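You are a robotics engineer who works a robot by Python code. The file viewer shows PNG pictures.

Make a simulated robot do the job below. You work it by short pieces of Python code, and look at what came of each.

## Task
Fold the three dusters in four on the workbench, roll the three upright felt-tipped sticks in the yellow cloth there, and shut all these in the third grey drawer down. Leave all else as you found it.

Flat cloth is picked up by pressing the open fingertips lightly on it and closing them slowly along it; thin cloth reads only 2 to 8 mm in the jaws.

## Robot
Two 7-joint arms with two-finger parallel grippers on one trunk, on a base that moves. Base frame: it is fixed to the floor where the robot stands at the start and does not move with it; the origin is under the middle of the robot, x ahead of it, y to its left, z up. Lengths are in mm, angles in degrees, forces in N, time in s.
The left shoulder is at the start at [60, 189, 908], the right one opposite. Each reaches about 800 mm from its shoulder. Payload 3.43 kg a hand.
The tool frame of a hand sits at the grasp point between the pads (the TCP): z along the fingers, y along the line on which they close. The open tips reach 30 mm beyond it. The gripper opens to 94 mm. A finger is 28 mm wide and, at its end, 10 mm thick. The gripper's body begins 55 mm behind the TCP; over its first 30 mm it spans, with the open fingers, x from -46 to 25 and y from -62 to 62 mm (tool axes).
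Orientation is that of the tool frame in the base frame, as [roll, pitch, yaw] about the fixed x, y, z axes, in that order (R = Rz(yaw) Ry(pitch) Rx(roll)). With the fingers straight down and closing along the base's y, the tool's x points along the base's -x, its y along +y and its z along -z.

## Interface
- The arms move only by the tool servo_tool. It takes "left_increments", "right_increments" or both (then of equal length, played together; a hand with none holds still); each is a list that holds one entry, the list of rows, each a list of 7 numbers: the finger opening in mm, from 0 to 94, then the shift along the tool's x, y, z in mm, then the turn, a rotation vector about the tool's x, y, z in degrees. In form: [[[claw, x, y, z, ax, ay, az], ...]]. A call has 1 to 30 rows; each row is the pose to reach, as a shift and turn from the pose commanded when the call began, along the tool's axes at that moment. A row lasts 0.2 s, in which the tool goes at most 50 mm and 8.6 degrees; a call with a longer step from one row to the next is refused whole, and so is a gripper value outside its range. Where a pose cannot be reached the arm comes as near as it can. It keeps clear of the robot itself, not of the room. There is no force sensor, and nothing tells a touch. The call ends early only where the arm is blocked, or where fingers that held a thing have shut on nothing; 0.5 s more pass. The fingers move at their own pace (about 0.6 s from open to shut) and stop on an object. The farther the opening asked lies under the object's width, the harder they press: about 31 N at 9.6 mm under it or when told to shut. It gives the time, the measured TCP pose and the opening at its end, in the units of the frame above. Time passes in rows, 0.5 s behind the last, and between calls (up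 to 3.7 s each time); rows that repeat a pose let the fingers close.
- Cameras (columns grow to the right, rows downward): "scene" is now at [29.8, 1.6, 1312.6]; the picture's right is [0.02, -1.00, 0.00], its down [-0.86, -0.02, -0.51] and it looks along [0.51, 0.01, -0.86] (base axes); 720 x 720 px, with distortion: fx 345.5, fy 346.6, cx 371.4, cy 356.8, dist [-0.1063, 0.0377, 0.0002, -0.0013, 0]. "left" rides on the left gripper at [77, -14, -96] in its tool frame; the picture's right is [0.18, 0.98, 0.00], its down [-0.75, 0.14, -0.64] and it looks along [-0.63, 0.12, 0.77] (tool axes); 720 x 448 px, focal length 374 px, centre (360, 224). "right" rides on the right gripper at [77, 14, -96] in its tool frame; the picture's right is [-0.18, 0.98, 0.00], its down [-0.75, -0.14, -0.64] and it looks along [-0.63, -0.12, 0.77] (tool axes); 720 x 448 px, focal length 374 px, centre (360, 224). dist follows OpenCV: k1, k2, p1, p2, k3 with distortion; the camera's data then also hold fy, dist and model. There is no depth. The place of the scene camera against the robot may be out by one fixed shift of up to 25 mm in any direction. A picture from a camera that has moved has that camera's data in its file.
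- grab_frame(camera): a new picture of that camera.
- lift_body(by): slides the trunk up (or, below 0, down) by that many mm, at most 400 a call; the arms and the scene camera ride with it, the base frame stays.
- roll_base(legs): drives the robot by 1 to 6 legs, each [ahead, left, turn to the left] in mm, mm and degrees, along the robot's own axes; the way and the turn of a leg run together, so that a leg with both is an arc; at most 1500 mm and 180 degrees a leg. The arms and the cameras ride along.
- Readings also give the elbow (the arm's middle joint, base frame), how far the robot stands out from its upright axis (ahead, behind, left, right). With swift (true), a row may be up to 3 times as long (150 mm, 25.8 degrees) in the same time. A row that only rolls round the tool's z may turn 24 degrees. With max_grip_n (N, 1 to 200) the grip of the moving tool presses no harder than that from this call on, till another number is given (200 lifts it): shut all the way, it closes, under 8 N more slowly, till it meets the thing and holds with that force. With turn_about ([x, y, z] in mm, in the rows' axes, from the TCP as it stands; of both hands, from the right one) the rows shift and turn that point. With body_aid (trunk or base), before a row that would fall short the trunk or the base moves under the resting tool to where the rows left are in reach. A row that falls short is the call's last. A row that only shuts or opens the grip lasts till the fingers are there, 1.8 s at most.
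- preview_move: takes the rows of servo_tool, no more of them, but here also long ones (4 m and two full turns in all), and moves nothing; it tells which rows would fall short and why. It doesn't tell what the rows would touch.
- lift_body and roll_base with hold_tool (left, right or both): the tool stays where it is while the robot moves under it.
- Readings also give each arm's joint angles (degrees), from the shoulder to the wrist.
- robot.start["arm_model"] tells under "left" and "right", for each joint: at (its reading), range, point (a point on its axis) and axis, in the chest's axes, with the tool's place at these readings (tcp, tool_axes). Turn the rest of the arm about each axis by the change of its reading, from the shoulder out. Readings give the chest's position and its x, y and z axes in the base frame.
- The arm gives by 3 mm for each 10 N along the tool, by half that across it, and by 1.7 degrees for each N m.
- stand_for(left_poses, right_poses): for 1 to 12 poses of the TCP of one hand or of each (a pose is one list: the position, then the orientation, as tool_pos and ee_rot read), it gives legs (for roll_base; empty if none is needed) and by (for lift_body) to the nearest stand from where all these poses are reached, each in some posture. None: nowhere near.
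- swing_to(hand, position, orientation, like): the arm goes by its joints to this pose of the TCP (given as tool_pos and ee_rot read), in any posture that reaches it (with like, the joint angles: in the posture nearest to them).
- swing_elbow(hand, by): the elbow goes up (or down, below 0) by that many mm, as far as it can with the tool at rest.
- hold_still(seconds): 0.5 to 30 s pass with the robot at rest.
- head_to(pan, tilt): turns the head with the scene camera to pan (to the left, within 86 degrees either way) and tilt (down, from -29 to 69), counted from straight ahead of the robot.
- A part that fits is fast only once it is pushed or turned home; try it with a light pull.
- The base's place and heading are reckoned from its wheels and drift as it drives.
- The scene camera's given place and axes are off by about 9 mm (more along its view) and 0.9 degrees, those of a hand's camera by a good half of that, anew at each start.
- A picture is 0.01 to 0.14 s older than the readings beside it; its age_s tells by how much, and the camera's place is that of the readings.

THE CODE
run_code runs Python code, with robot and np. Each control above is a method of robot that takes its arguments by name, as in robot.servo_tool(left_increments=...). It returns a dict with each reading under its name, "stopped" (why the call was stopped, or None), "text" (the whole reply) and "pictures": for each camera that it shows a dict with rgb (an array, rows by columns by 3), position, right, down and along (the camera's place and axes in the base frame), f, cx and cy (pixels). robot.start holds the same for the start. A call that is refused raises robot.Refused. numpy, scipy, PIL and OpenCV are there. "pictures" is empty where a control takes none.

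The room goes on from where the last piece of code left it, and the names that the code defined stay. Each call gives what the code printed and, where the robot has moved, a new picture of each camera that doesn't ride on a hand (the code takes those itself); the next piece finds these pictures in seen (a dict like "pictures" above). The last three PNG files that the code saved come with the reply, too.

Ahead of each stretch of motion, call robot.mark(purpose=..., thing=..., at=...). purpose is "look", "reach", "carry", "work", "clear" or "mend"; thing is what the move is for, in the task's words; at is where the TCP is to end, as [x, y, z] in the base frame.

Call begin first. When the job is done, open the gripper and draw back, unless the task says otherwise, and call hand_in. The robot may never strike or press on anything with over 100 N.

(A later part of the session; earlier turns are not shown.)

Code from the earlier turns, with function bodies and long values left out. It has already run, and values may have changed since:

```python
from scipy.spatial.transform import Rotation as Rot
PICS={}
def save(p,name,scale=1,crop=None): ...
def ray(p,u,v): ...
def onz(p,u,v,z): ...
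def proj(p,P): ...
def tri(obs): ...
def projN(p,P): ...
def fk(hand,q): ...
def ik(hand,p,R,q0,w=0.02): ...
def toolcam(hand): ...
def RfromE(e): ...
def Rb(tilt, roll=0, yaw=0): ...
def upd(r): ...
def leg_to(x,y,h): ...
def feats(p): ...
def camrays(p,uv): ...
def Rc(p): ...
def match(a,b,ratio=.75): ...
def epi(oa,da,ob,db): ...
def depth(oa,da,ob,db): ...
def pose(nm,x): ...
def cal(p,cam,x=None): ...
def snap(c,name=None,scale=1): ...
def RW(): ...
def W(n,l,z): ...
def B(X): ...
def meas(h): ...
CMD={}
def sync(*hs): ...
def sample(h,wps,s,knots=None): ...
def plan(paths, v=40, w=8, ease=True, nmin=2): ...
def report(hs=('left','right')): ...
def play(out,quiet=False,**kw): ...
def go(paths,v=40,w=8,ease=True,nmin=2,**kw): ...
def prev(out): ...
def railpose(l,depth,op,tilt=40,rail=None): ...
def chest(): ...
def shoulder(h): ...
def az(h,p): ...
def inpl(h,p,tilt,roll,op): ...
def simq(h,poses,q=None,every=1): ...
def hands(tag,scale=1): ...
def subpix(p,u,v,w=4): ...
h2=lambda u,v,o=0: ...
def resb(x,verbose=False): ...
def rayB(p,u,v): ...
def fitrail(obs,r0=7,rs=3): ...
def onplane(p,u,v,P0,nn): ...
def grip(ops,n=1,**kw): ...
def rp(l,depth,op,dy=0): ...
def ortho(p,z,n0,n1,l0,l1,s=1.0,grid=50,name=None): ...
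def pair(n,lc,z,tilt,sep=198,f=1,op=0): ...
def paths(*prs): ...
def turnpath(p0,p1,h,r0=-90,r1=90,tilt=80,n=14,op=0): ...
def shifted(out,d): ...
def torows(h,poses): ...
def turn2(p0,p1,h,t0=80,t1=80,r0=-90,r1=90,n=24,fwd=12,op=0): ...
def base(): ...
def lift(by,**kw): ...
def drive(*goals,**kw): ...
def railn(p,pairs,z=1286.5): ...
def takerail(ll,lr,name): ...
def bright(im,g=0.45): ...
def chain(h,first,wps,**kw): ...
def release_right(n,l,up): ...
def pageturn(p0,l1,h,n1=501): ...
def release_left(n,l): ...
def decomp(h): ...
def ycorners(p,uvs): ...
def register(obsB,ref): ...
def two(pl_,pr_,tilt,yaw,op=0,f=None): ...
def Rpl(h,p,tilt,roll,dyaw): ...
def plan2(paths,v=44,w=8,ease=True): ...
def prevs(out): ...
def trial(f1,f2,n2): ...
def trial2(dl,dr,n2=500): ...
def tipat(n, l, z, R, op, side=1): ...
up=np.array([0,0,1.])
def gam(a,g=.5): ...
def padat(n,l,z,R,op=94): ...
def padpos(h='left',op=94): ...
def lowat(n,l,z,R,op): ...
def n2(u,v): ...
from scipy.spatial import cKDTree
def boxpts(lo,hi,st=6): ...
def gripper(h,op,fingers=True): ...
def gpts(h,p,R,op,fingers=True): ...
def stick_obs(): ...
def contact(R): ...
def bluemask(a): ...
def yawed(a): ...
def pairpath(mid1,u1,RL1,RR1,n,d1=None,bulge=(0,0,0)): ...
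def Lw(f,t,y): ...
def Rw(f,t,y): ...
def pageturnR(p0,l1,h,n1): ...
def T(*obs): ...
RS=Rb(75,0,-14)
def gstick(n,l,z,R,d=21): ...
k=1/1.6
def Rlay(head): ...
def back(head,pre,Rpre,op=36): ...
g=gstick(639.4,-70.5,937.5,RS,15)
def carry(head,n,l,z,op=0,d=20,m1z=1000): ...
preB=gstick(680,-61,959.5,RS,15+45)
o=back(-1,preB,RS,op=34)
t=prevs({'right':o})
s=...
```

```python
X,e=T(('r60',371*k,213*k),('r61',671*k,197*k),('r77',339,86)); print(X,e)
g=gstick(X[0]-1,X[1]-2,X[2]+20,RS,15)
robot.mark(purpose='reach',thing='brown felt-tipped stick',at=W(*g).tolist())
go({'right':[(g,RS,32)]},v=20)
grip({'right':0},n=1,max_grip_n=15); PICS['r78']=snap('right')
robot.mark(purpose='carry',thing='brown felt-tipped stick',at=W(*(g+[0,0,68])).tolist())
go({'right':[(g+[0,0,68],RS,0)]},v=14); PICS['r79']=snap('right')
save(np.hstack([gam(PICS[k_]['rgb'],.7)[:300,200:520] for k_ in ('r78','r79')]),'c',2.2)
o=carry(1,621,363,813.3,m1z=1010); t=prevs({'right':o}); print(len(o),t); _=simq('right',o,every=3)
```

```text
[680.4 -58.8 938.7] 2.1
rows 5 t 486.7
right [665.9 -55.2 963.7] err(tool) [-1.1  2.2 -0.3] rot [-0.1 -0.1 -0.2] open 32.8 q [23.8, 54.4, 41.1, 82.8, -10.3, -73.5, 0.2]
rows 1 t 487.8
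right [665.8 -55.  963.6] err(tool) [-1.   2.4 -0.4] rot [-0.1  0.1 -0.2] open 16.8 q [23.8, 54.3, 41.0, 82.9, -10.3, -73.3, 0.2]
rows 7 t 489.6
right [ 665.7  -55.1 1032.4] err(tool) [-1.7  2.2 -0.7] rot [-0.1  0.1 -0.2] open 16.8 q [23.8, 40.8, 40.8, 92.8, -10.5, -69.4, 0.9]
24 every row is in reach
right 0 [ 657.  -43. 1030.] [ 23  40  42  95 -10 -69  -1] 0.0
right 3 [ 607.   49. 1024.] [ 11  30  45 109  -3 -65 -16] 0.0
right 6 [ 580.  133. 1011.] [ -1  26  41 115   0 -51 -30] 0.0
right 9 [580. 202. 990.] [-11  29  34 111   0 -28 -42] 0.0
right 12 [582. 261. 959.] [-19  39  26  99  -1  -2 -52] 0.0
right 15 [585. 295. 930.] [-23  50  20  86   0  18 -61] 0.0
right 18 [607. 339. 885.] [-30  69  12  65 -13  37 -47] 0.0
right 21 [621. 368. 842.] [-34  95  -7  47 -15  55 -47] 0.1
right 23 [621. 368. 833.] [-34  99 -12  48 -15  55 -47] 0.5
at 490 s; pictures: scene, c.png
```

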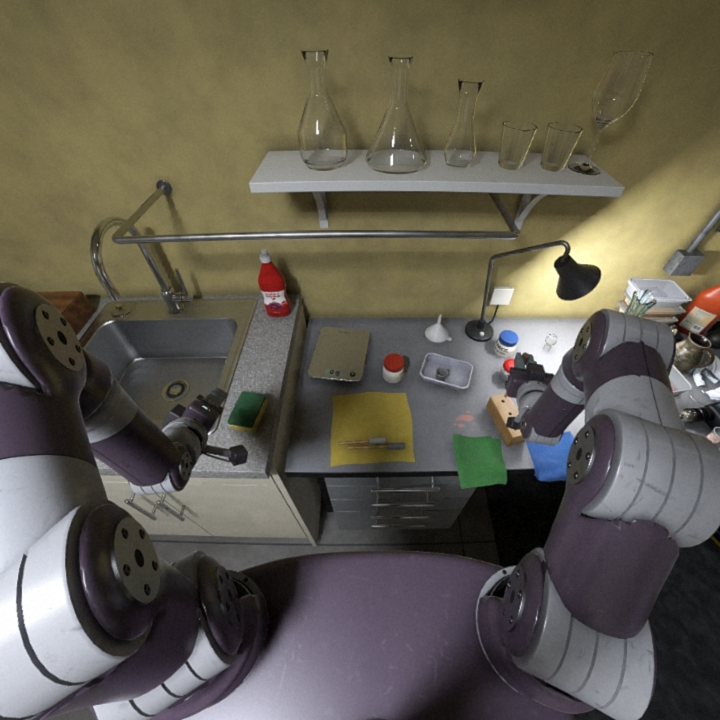

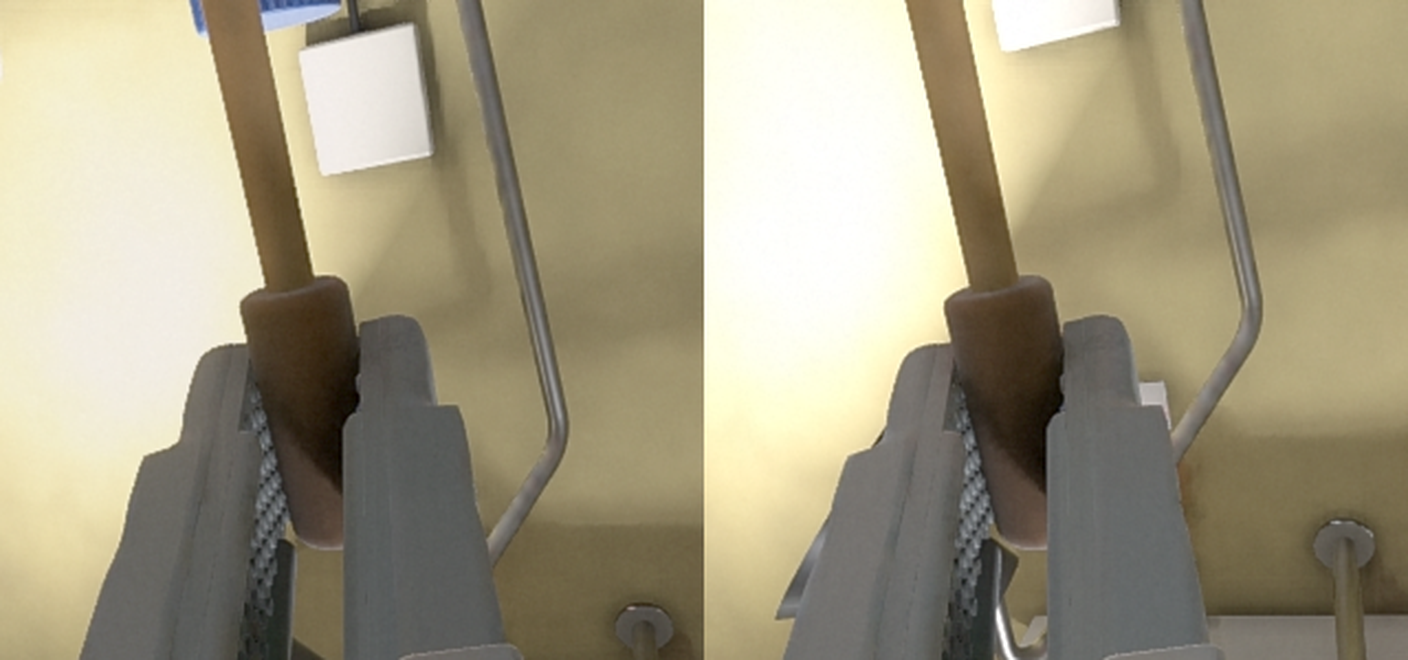

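```python
_Rlay=Rlay
def Rlay(head):
    R=_Rlay(head)
    return R if head<0 else Rot.from_euler('y',-4,degrees=True).as_matrix()@Rot.from_euler('x',1.5,degrees=True).as_matrix()@R
print(np.round(Rlay(1),2))
o=carry(1,620,364,819,m1z=1010)[:-2]; o.append((o[-1][0]-[0,0,9],o[-1][1],0)); t=prevs({'right':o}); print(len(o),t); _=simq('right',o,every=30)
if 'every row' in t:
    robot.mark(purpose='carry',thing='brown felt-tipped stick',at=W(*o[-1][0]).tolist())
    play({'right':o}); print(meas('right')[0]-o[-1][0]); PICS['r80']=r_=snap('right'); PICS['s66']=s=snap('scene'); save(gam(r_['rgb'],.7),'c',2); ortho(s,815,480,790,150,470,s=2.5,name='o')
```

```text
[[-0.  -1.   0.1]
 [-1.   0.  -0.2]
 [ 0.2 -0.1 -1. ]]
23 every row is in reach
right 0 [ 657.  -43. 1030.] [ 23  40  42  95 -10 -69  -1] 0.0
right 22 [619. 369. 838.] [-34  85   6  48 -18  47 -42] 0.0
rows 23 t 494.7
right [618.7 371.9 839.6] err(tool) [-2.8 -0.2 -1.9] rot [0.1 0.2 0.2] open 16.8 q [-34.6, 87.1, 1.6, 51.0, -19.0, 46.1, -41.1]
[0.1 3.2 1.2]
at 495 s; pictures: scene, c.png, o.png
```

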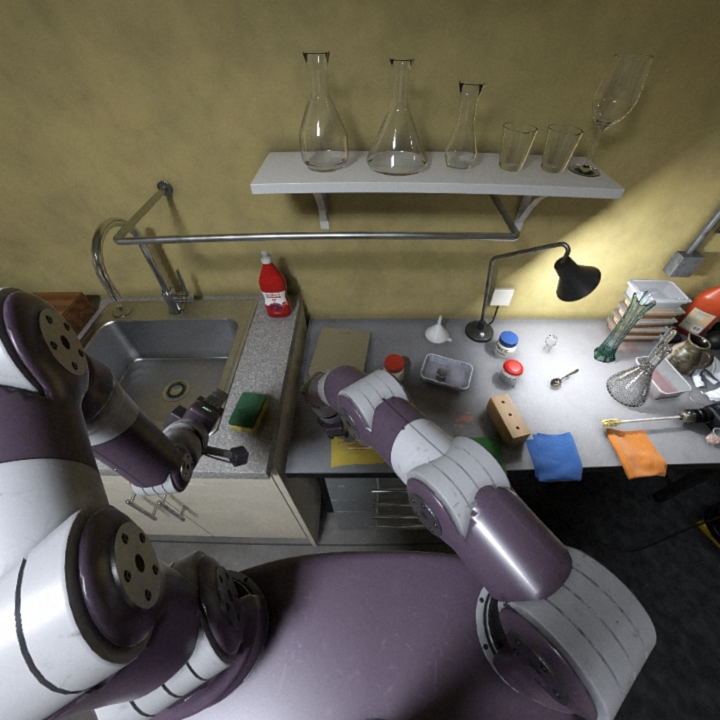

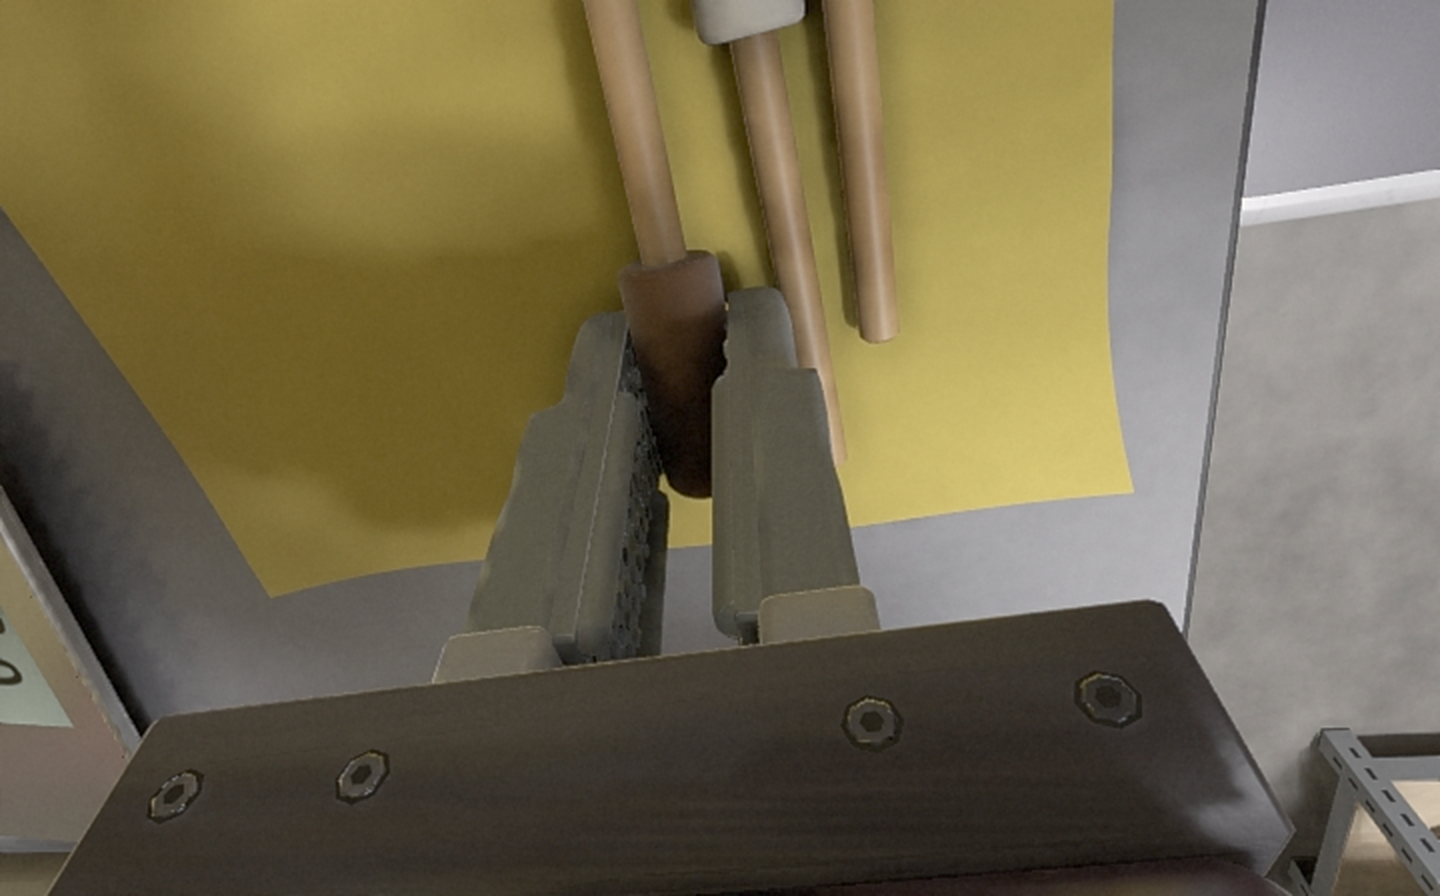

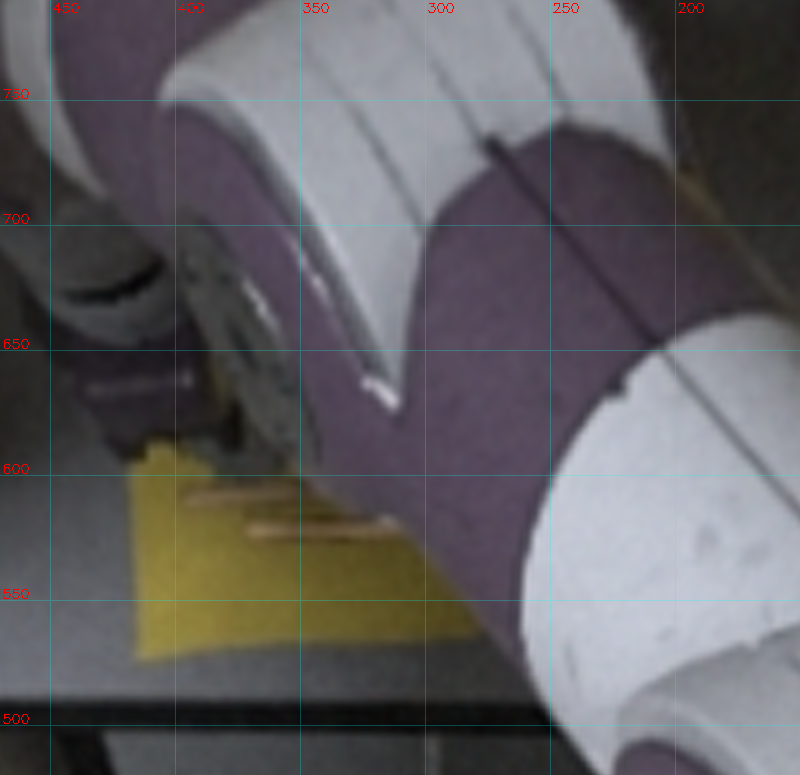

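```python
for z in (800,803,806,809):
    a_=onplane(r_,566.5,246,[0,0,z],up); b_=onplane(r_,135,298.5,[0,0,z],up)
    print(z,np.round(a_,1),np.round(b_,1),round(np.linalg.norm(a_-b_),1),np.round(onplane(r_,420,230,[0,0,z+5],up)),np.round(onplane(r_,439,170,[0,0,z+5],up)))
p,R=meas('right'); print(p+R@[0,0,16])
```

```text
800 [532.1 416.1 800. ] [757.  422.8 800. ] 225.0 [595. 397. 805.] [584. 370. 805.]
803 [533.3 414.2 803. ] [753.7 420.7 803. ] 220.5 [595. 395. 808.] [584. 369. 808.]
806 [534.4 412.2 806. ] [750.4 418.6 806. ] 216.0 [595. 394. 811.] [585. 368. 811.]
809 [535.6 410.2 809. ] [747.1 416.5 809. ] 211.6 [595. 392. 814.] [585. 367. 814.]
[619.9 368.1 824.1]
at 495 s; pictures: none, as the robot has not moved
```

```python
p,R,_=CMD['right']; pf=p+[0,1,-6]
robot.mark(purpose='carry',thing='brown felt-tipped stick',at=W(*pf).tolist())
go({'right':[(pf,R,0)]},v=4,ease=False); print(meas('right')[0]-pf)
robot.mark(purpose='clear',thing='brown felt-tipped stick',at=W(*pf).tolist())
grip({'right':24},n=1)
RPr=Rb(5,-90); RPl=Rb(5,90)
hr=np.array([549,202,852.]); hl=np.array([541,406,852.])
orr=plan({'right':[(pf+[0,0,24],R,26),([585,280,875],Rb(4,-90),32),(hr,RPr,34)]},v=26)['right']
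ol=plan2({'left':[[515,530,1065,38,5,None,40],[528,450,985,6,62,None,34]]},v=40)['left']
ol=chain('left',ol,[([537,412,905],Rb(5,86),34),(hl,RPl,34)],v=30)
orr+=[orr[-1]]*(len(ol)-len(orr)); o={'left':ol,'right':orr}
t=prevs(o); print(len(ol),t); _=simq('left',ol,every=3); _=simq('right',orr,every=30)
print([round(cKDTree(gpts('left',*x)).query(gpts('right',*y))[0].min()) for x,y in zip(ol,orr)])
def cnt(P): m=P[:,1]>535; return round(P[m,2].min()) if m.any() else None
print([cnt(gpts('left',*x)) for x in ol])
```

```text
rows 2 t 496.0
right [618.8 372.6 833.8] err(tool) [-2.6 -0.2 -2. ] rot [0.1 0.1 0.2] open 16.8 q [-34.6, 88.6, 1.2, 49.6, -18.7, 46.4, -41.3]
[0.1 3.  1.4]
rows 1 t 496.8
right [619.1 371.8 833.8] err(tool) [-1.7 -0.6 -1.8] rot [-0.1  0.1  0.2] open 23.6 q [-34.5, 88.6, 1.3, 49.6, -18.6, 46.5, -41.5]
26 every row is in reach
left 0 [ 518.  614. 1088.] [ 26   1  51 125 -19 -52  48] 0.0
left 3 [ 516.  582. 1084.] [ 17  -2  51 126  -9 -45  29] 0.0
left 6 [ 515.  550. 1073.] [  8  -1  48 126  -2 -36   8] 0.0
left 9 [ 515.  520. 1060.] [  3   2  45 124   0 -26 -11] 0.0
left 12 [ 518.  493. 1039.] [ -2   8  42 119   0 -14 -30] 0.0
left 15 [ 523.  467. 1010.] [ -6  17  39 110  -3   0 -46] 0.0
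left 18 [528. 450. 985.] [ -9  25  36 102   0  11 -62] 0.0
left 21 [534. 420. 934.] [-14  35  37  94  -6   8 -61] 0.0
left 24 [540. 406. 863.] [-16  48  40  82 -14   6 -59] 0.0
left 25 [541. 406. 852.] [-16  50  40  80 -15   5 -59] 0.0
right 0 [619. 370. 843.] [-34  87   2  51 -19  46 -42] 0.0
right 25 [549. 202. 852.] [-12  56  27  89 -17   3 -61] 0.0
[137, 121, 124, 135, 147, 165, 176, 186, 198, 205, 199, 185, 172, 162, 153, 146, 141, 138, 137, 132, 124, 116, 111, 109, 108, 108]
[1042, 1043, 1043, 1043, 1042, 1041, 1039, 1037, 1034, 1030, 1025, 1045, 1070, 1069, 1068, 1064, 1061, 1058, 1056, 1049, None, None, None, None, None, None]
at 497 s; pictures: scene
```

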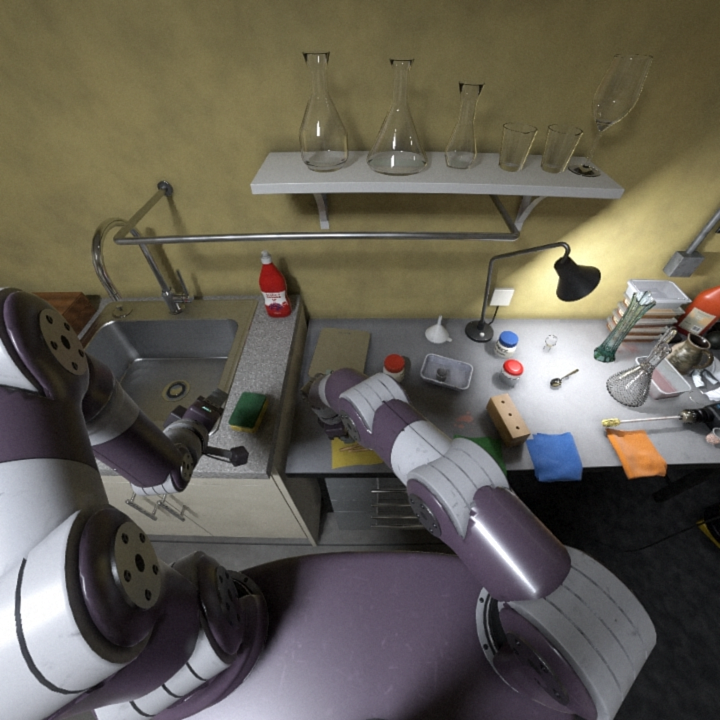

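```python
robot.mark(purpose='reach',thing='yellow cloth: its near corners',at=W(*hr).tolist())
play(o,max_grip_n=9); hands('81',1.5); PICS['s67']=s=snap('scene'); ortho(s,810,480,790,150,470,s=2.5,name='o'); print(chest()[0])
```

```text
rows 26 t 504.2
left [540.9 408.1 852.5] err(tool) [ 2.1 -0.  -0.5] rot [ 0.1 -0.3 -0. ] open 35.6 q [-15.0, 52.5, 33.2, 86.5, -20.0, 3.0, -54.7]
right [550.1 204.1 853.4] err(tool) [-2.1 -1.3 -1.3] rot [ 0.  -0.2  0. ] open 34.8 q [-12.6, 56.0, 26.4, 89.8, -17.9, 2.9, -59.9]
[ 117.3  315.5 1246.7]
at 504 s; pictures: scene, hands.png, o.png
```

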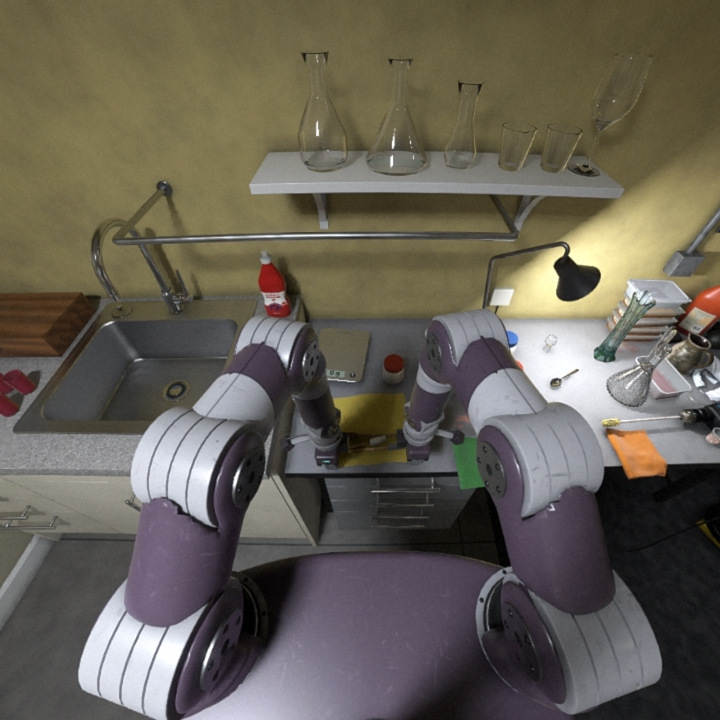

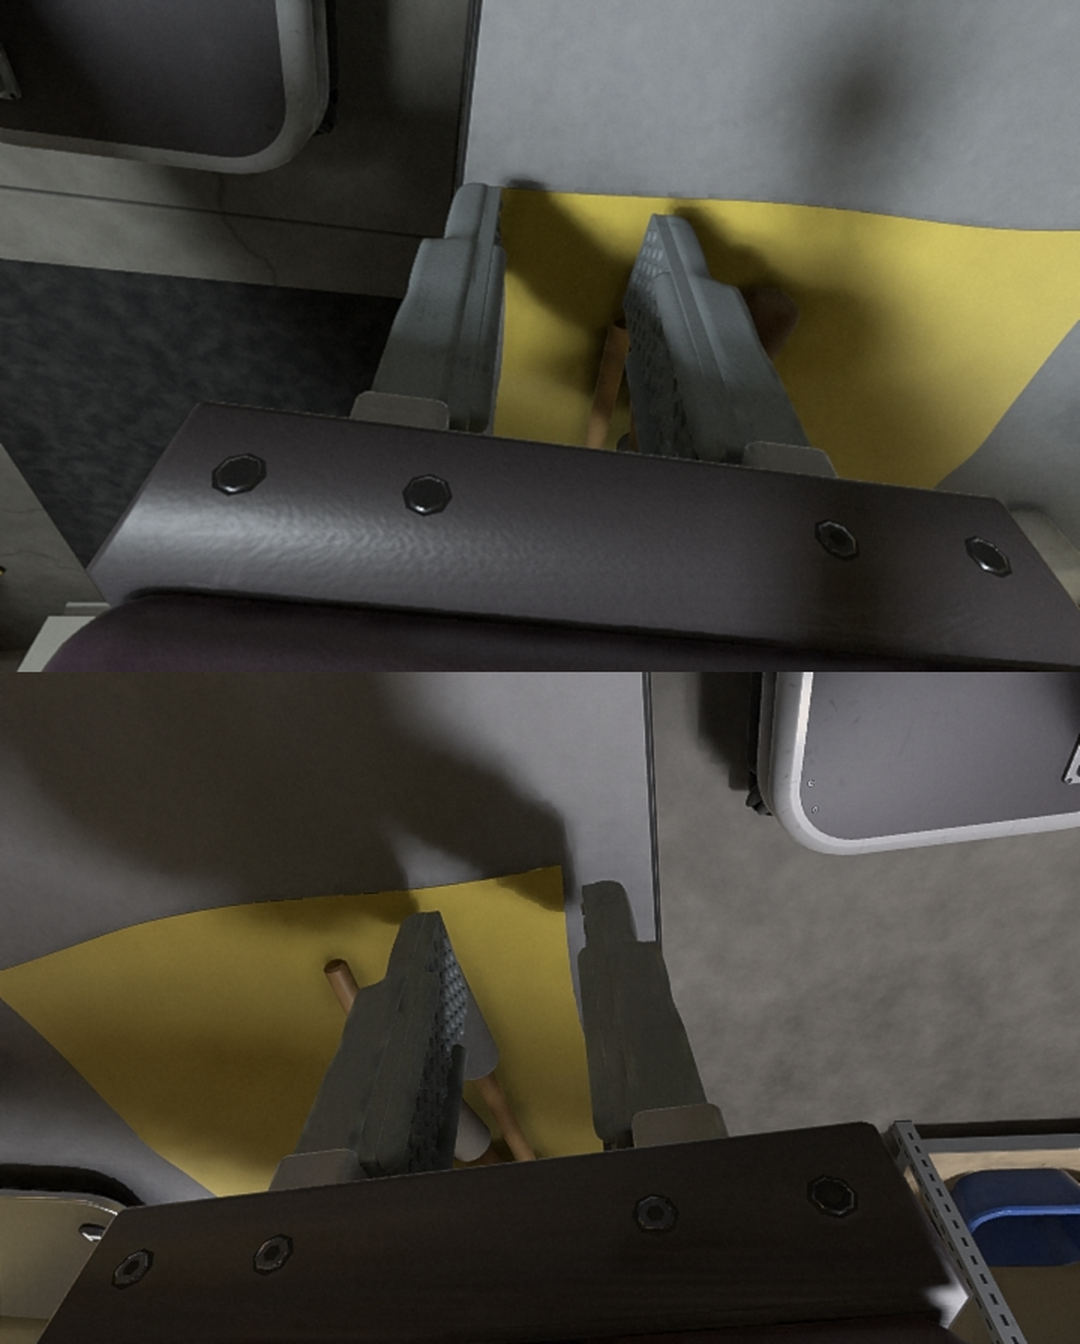

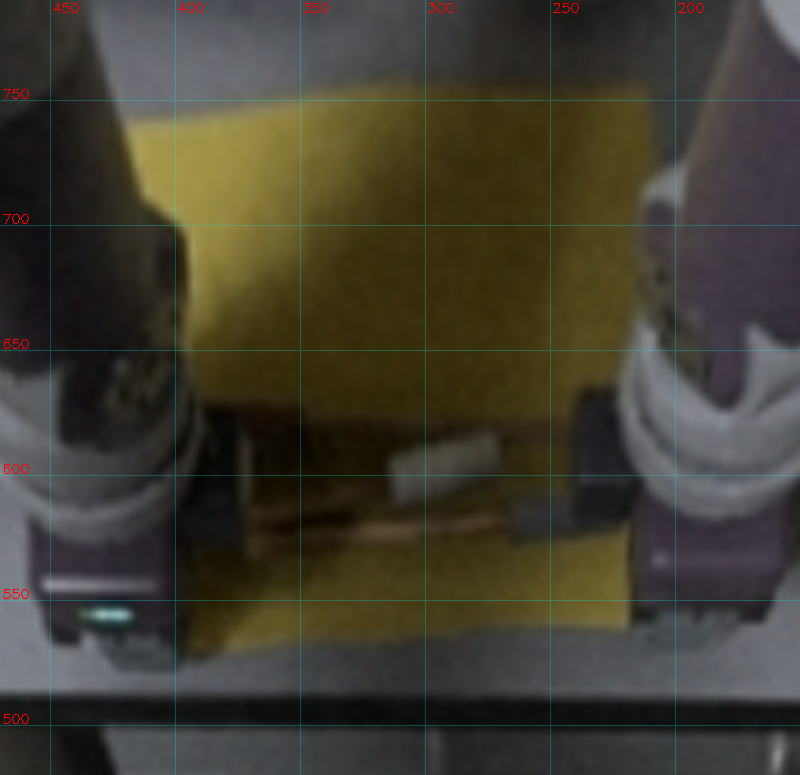

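```python
report()
hands('82',2)
p=snap('scene'); PICS['s82']=p
```

```text
left [540.9 408.1 852.5] err(tool) [ 2.1 -0.  -0.5] rot [ 0.1 -0.3 -0. ] open 35.6 q [-15.0, 52.5, 33.2, 86.5, -20.0, 3.0, -54.7]
right [550.1 204.1 853.4] err(tool) [-2.1 -1.3 -1.3] rot [ 0.  -0.2  0. ] open 34.8 q [-12.6, 56.0, 26.4, 89.8, -17.9, 2.9, -59.9]
at 504 s; pictures: hands.png
```

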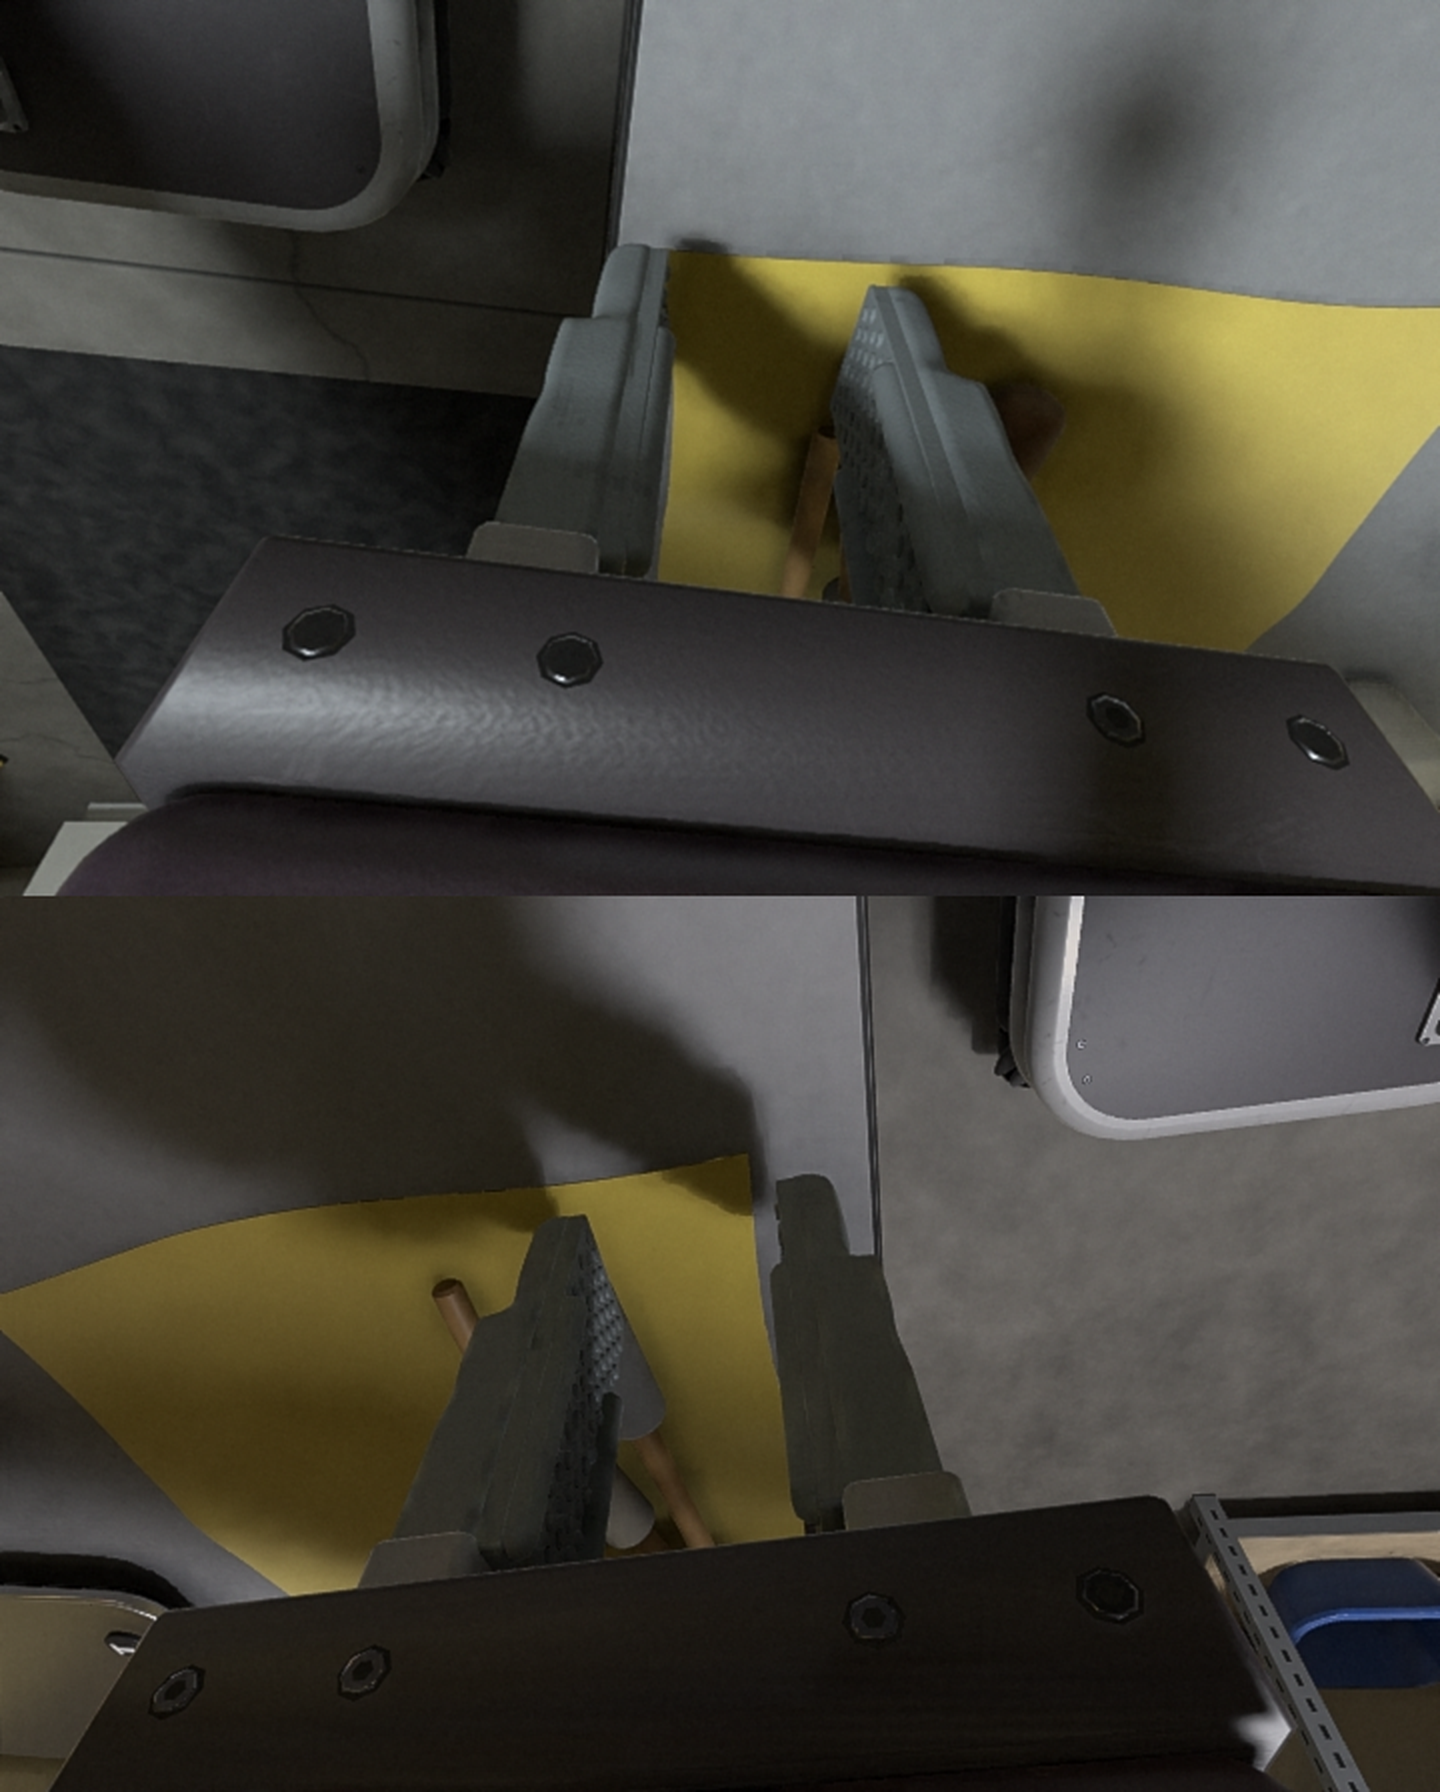

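```python
print(list(PICS.keys())[-8:])
save(PICS['s82'],'scene.png',2)
L=PICS['l82'];Rr=PICS['r82']
up=np.array([0,0,1.])
import inspect
def op_(p,u,v,z): 
    return onplane(p,u,v,W(0,0,z),up)
print(op_(L,413,216,809))
print('left edge', [np.round(op_(L,u,v,805),1) for u,v in [(335,125),(400,128),(500,133),(335,200),(333,270)]])
print('right', [np.round(op_(Rr,u,v,805),1) for u,v in [(374,129),(376,180),(386,230),(394,310),(300,143)]])
print(CMD)
for h in ['left','right']:
    p,R=meas(h)[:2]
    print(h,p,np.round(R,2))
print(contact(Rb(5,90)),contact(Rb(0,90)))
```

```text
['r80', 's66', 'l81', 'r81', 's67', 'l82', 'r82', 's82']
[571.4 371.8 809. ]
left edge [array([527. , 412.6, 805. ]), array([554.3, 415.1, 805. ]), array([598.5, 419.1, 805. ]), array([532.2, 373.9, 805. ]), array([537.7, 324. , 805. ])]
right [array([540.8, 195.6, 805. ]), array([544.1, 221.3, 805. ]), array([543.9, 253.1, 805. ]), array([548.6, 322.8, 805. ]), array([574. , 197.4, 805. ])]
{'left': [array([541., 406., 852.]), array([[-0. ,  1. ,  0.1],
       [ 1. ,  0. ,  0. ],
       [-0. ,  0.1, -1. ]]), np.float64(34.0)], 'right': [array([549., 202., 852.]), array([[-0. , -1. ,  0.1],
       [-1. ,  0. , -0. ],
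       [-0. , -0.1, -1. ]]), np.float64(34.0)]}
left [540.9 408.1 852.5] [[ 0.   1.   0.1]
 [ 1.   0.  -0. ]
 [-0.   0.1 -1. ]]
right [550.1 204.1 853.4] [[-0.  -1.   0.1]
 [-1.   0.   0. ]
 [-0.  -0.1 -1. ]]
(array([  2.5,   0. , -29.3]), np.float64(9.961946980917462)) (array([  0.,   0., -29.]), np.float64(10.000000000000005))
at 504 s; pictures: scene.png.png
```

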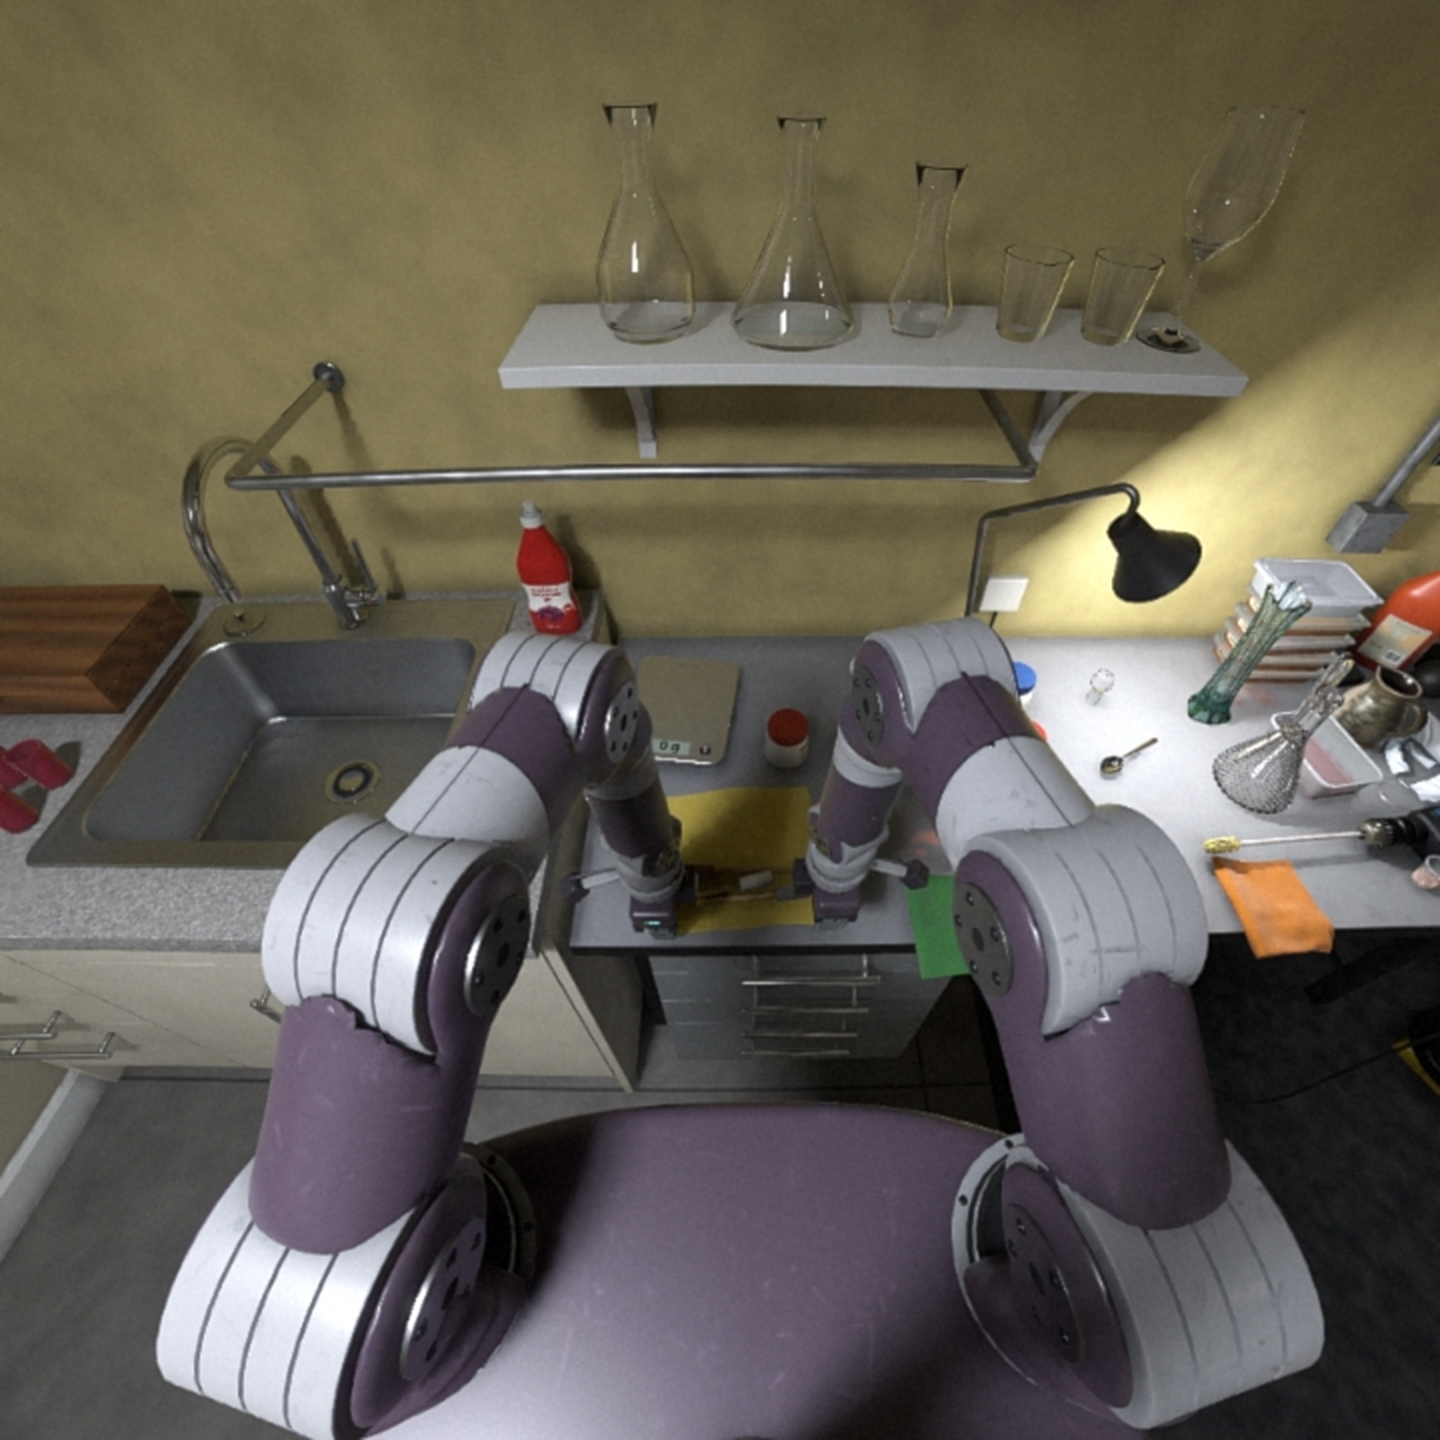

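```python
out=plan({'left':[(np.array([540.,406,831]),Rb(3.5,90),34)],'right':[(np.array([551.,201,831]),Rb(3.5,-90),34)]},v=10)
print({k:len(v) for k,v in out.items()} if isinstance(out,dict) else type(out))
prevs(out)
```

```text
{'left': 5, 'right': 5}
at 504 s; pictures: scene
```

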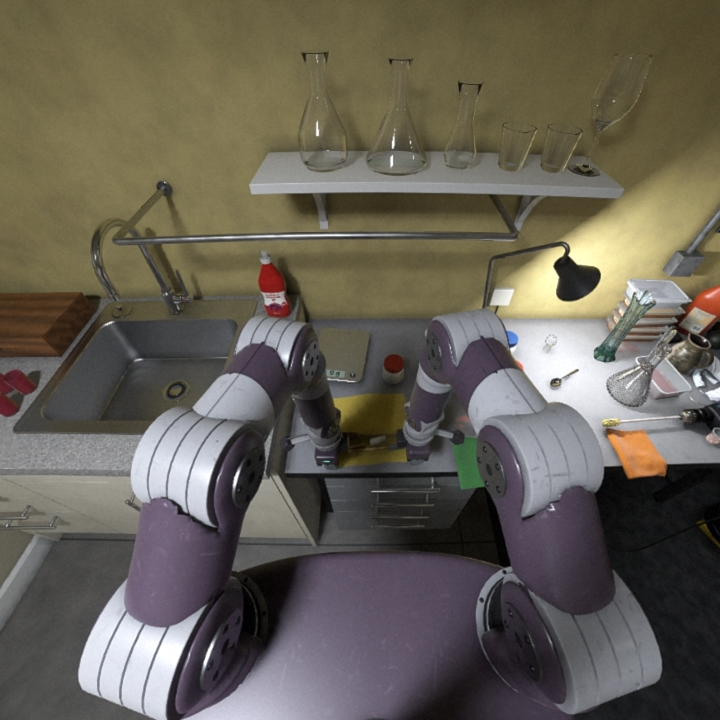

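```python
robot.mark(purpose='reach',thing='near corners of the yellow cloth',at=W(540,406,831).tolist())
play(out)
hands('83',2)
```

```text
rows 5 t 505.7
left [539.5 408.6 832.1] err(tool) [ 2.6 -0.5 -1.1] rot [ 0.  -0.3  0.1] open 35.6 q [-14.8, 60.4, 25.0, 88.7, -14.9, 2.4, -60.1]
right [551.9 203.4 832. ] err(tool) [-2.4 -1.  -0.9] rot [ 0.  -0.2  0. ] open 34.8 q [-12.2, 64.0, 18.7, 90.4, -9.9, 3.3, -68.2]
at 506 s; pictures: scene, hands.png
```

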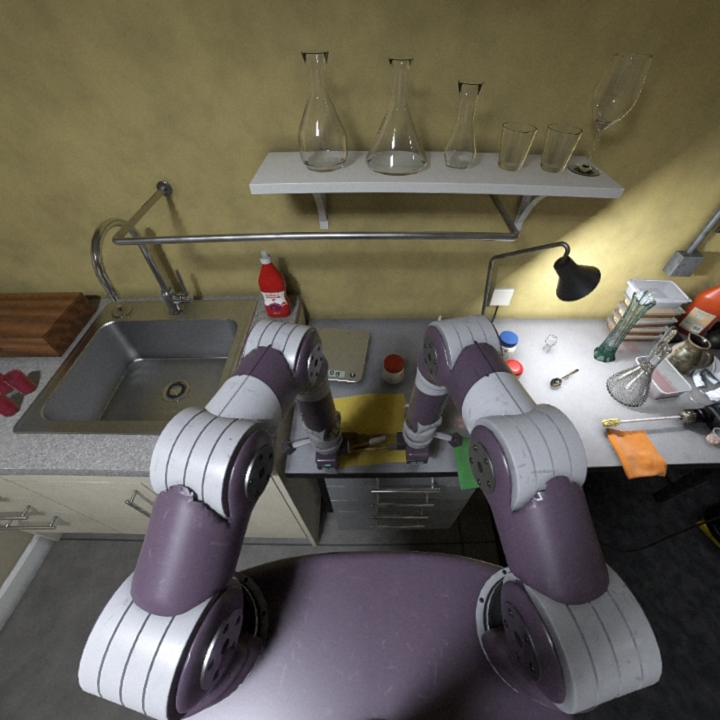

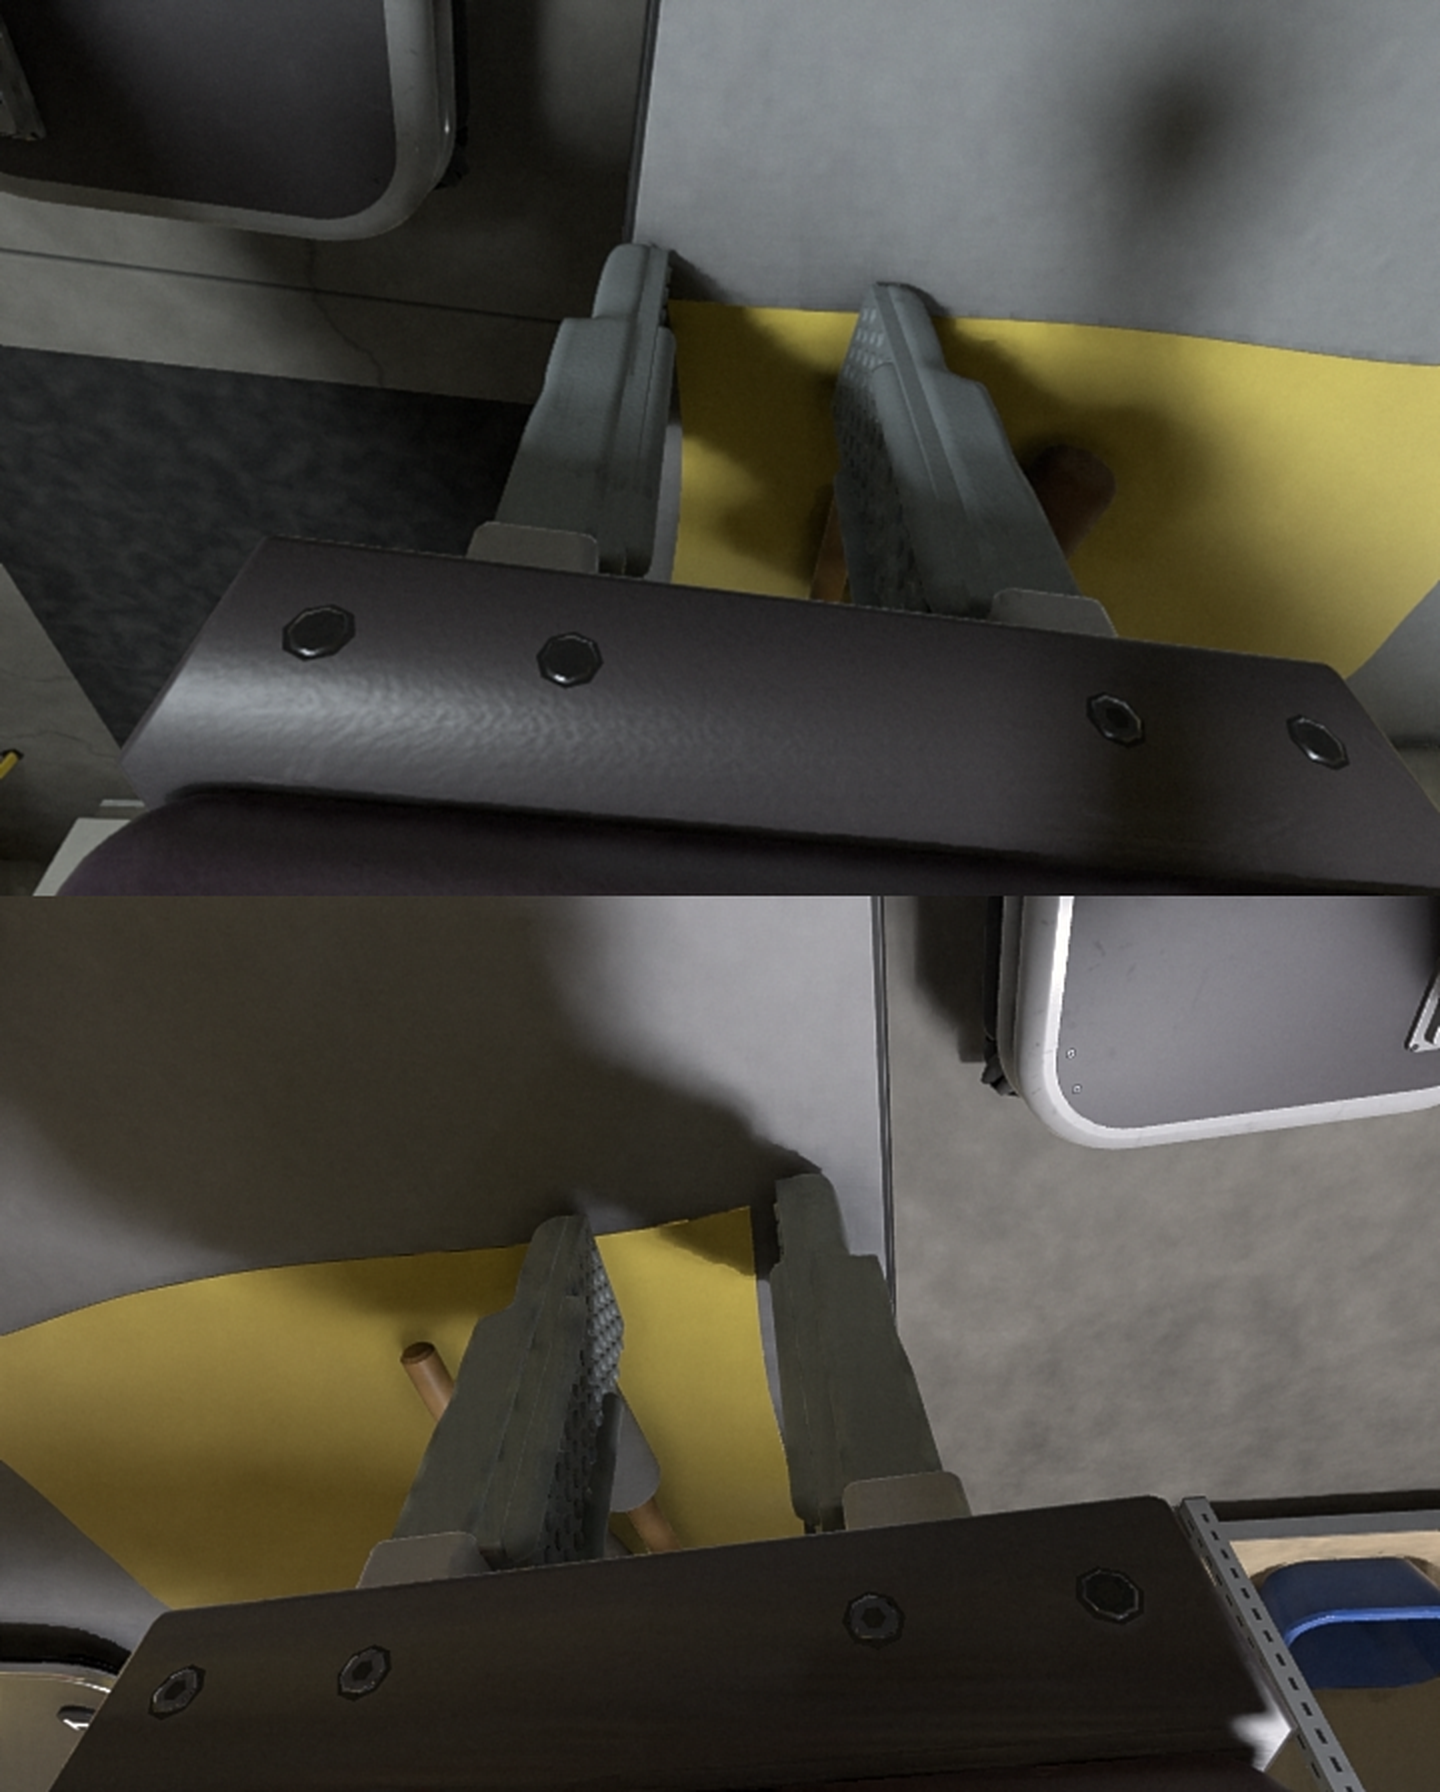

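```python
out=plan({'left':[(np.array([540.,405,828.5]),Rb(3.5,90),34)],'right':[(np.array([551.,201,827]),Rb(3.5,-90),34)]},v=10)
play(out)
hands('84',2)
```

```text
rows 3 t 506.8
left [539.5 408.1 831.9] err(tool) [ 3.1 -0.3 -3.4] rot [ 0.1 -0.2  0.1] open 32.8 q [-14.9, 61.2, 23.9, 88.9, -14.3, 2.7, -60.6]
right [552.  203.1 831. ] err(tool) [-2.1 -1.3 -3.9] rot [-0.1 -0.1  0. ] open 34.4 q [-12.2, 64.5, 18.4, 90.0, -9.6, 3.7, -68.6]
at 507 s; pictures: scene, hands.png
```

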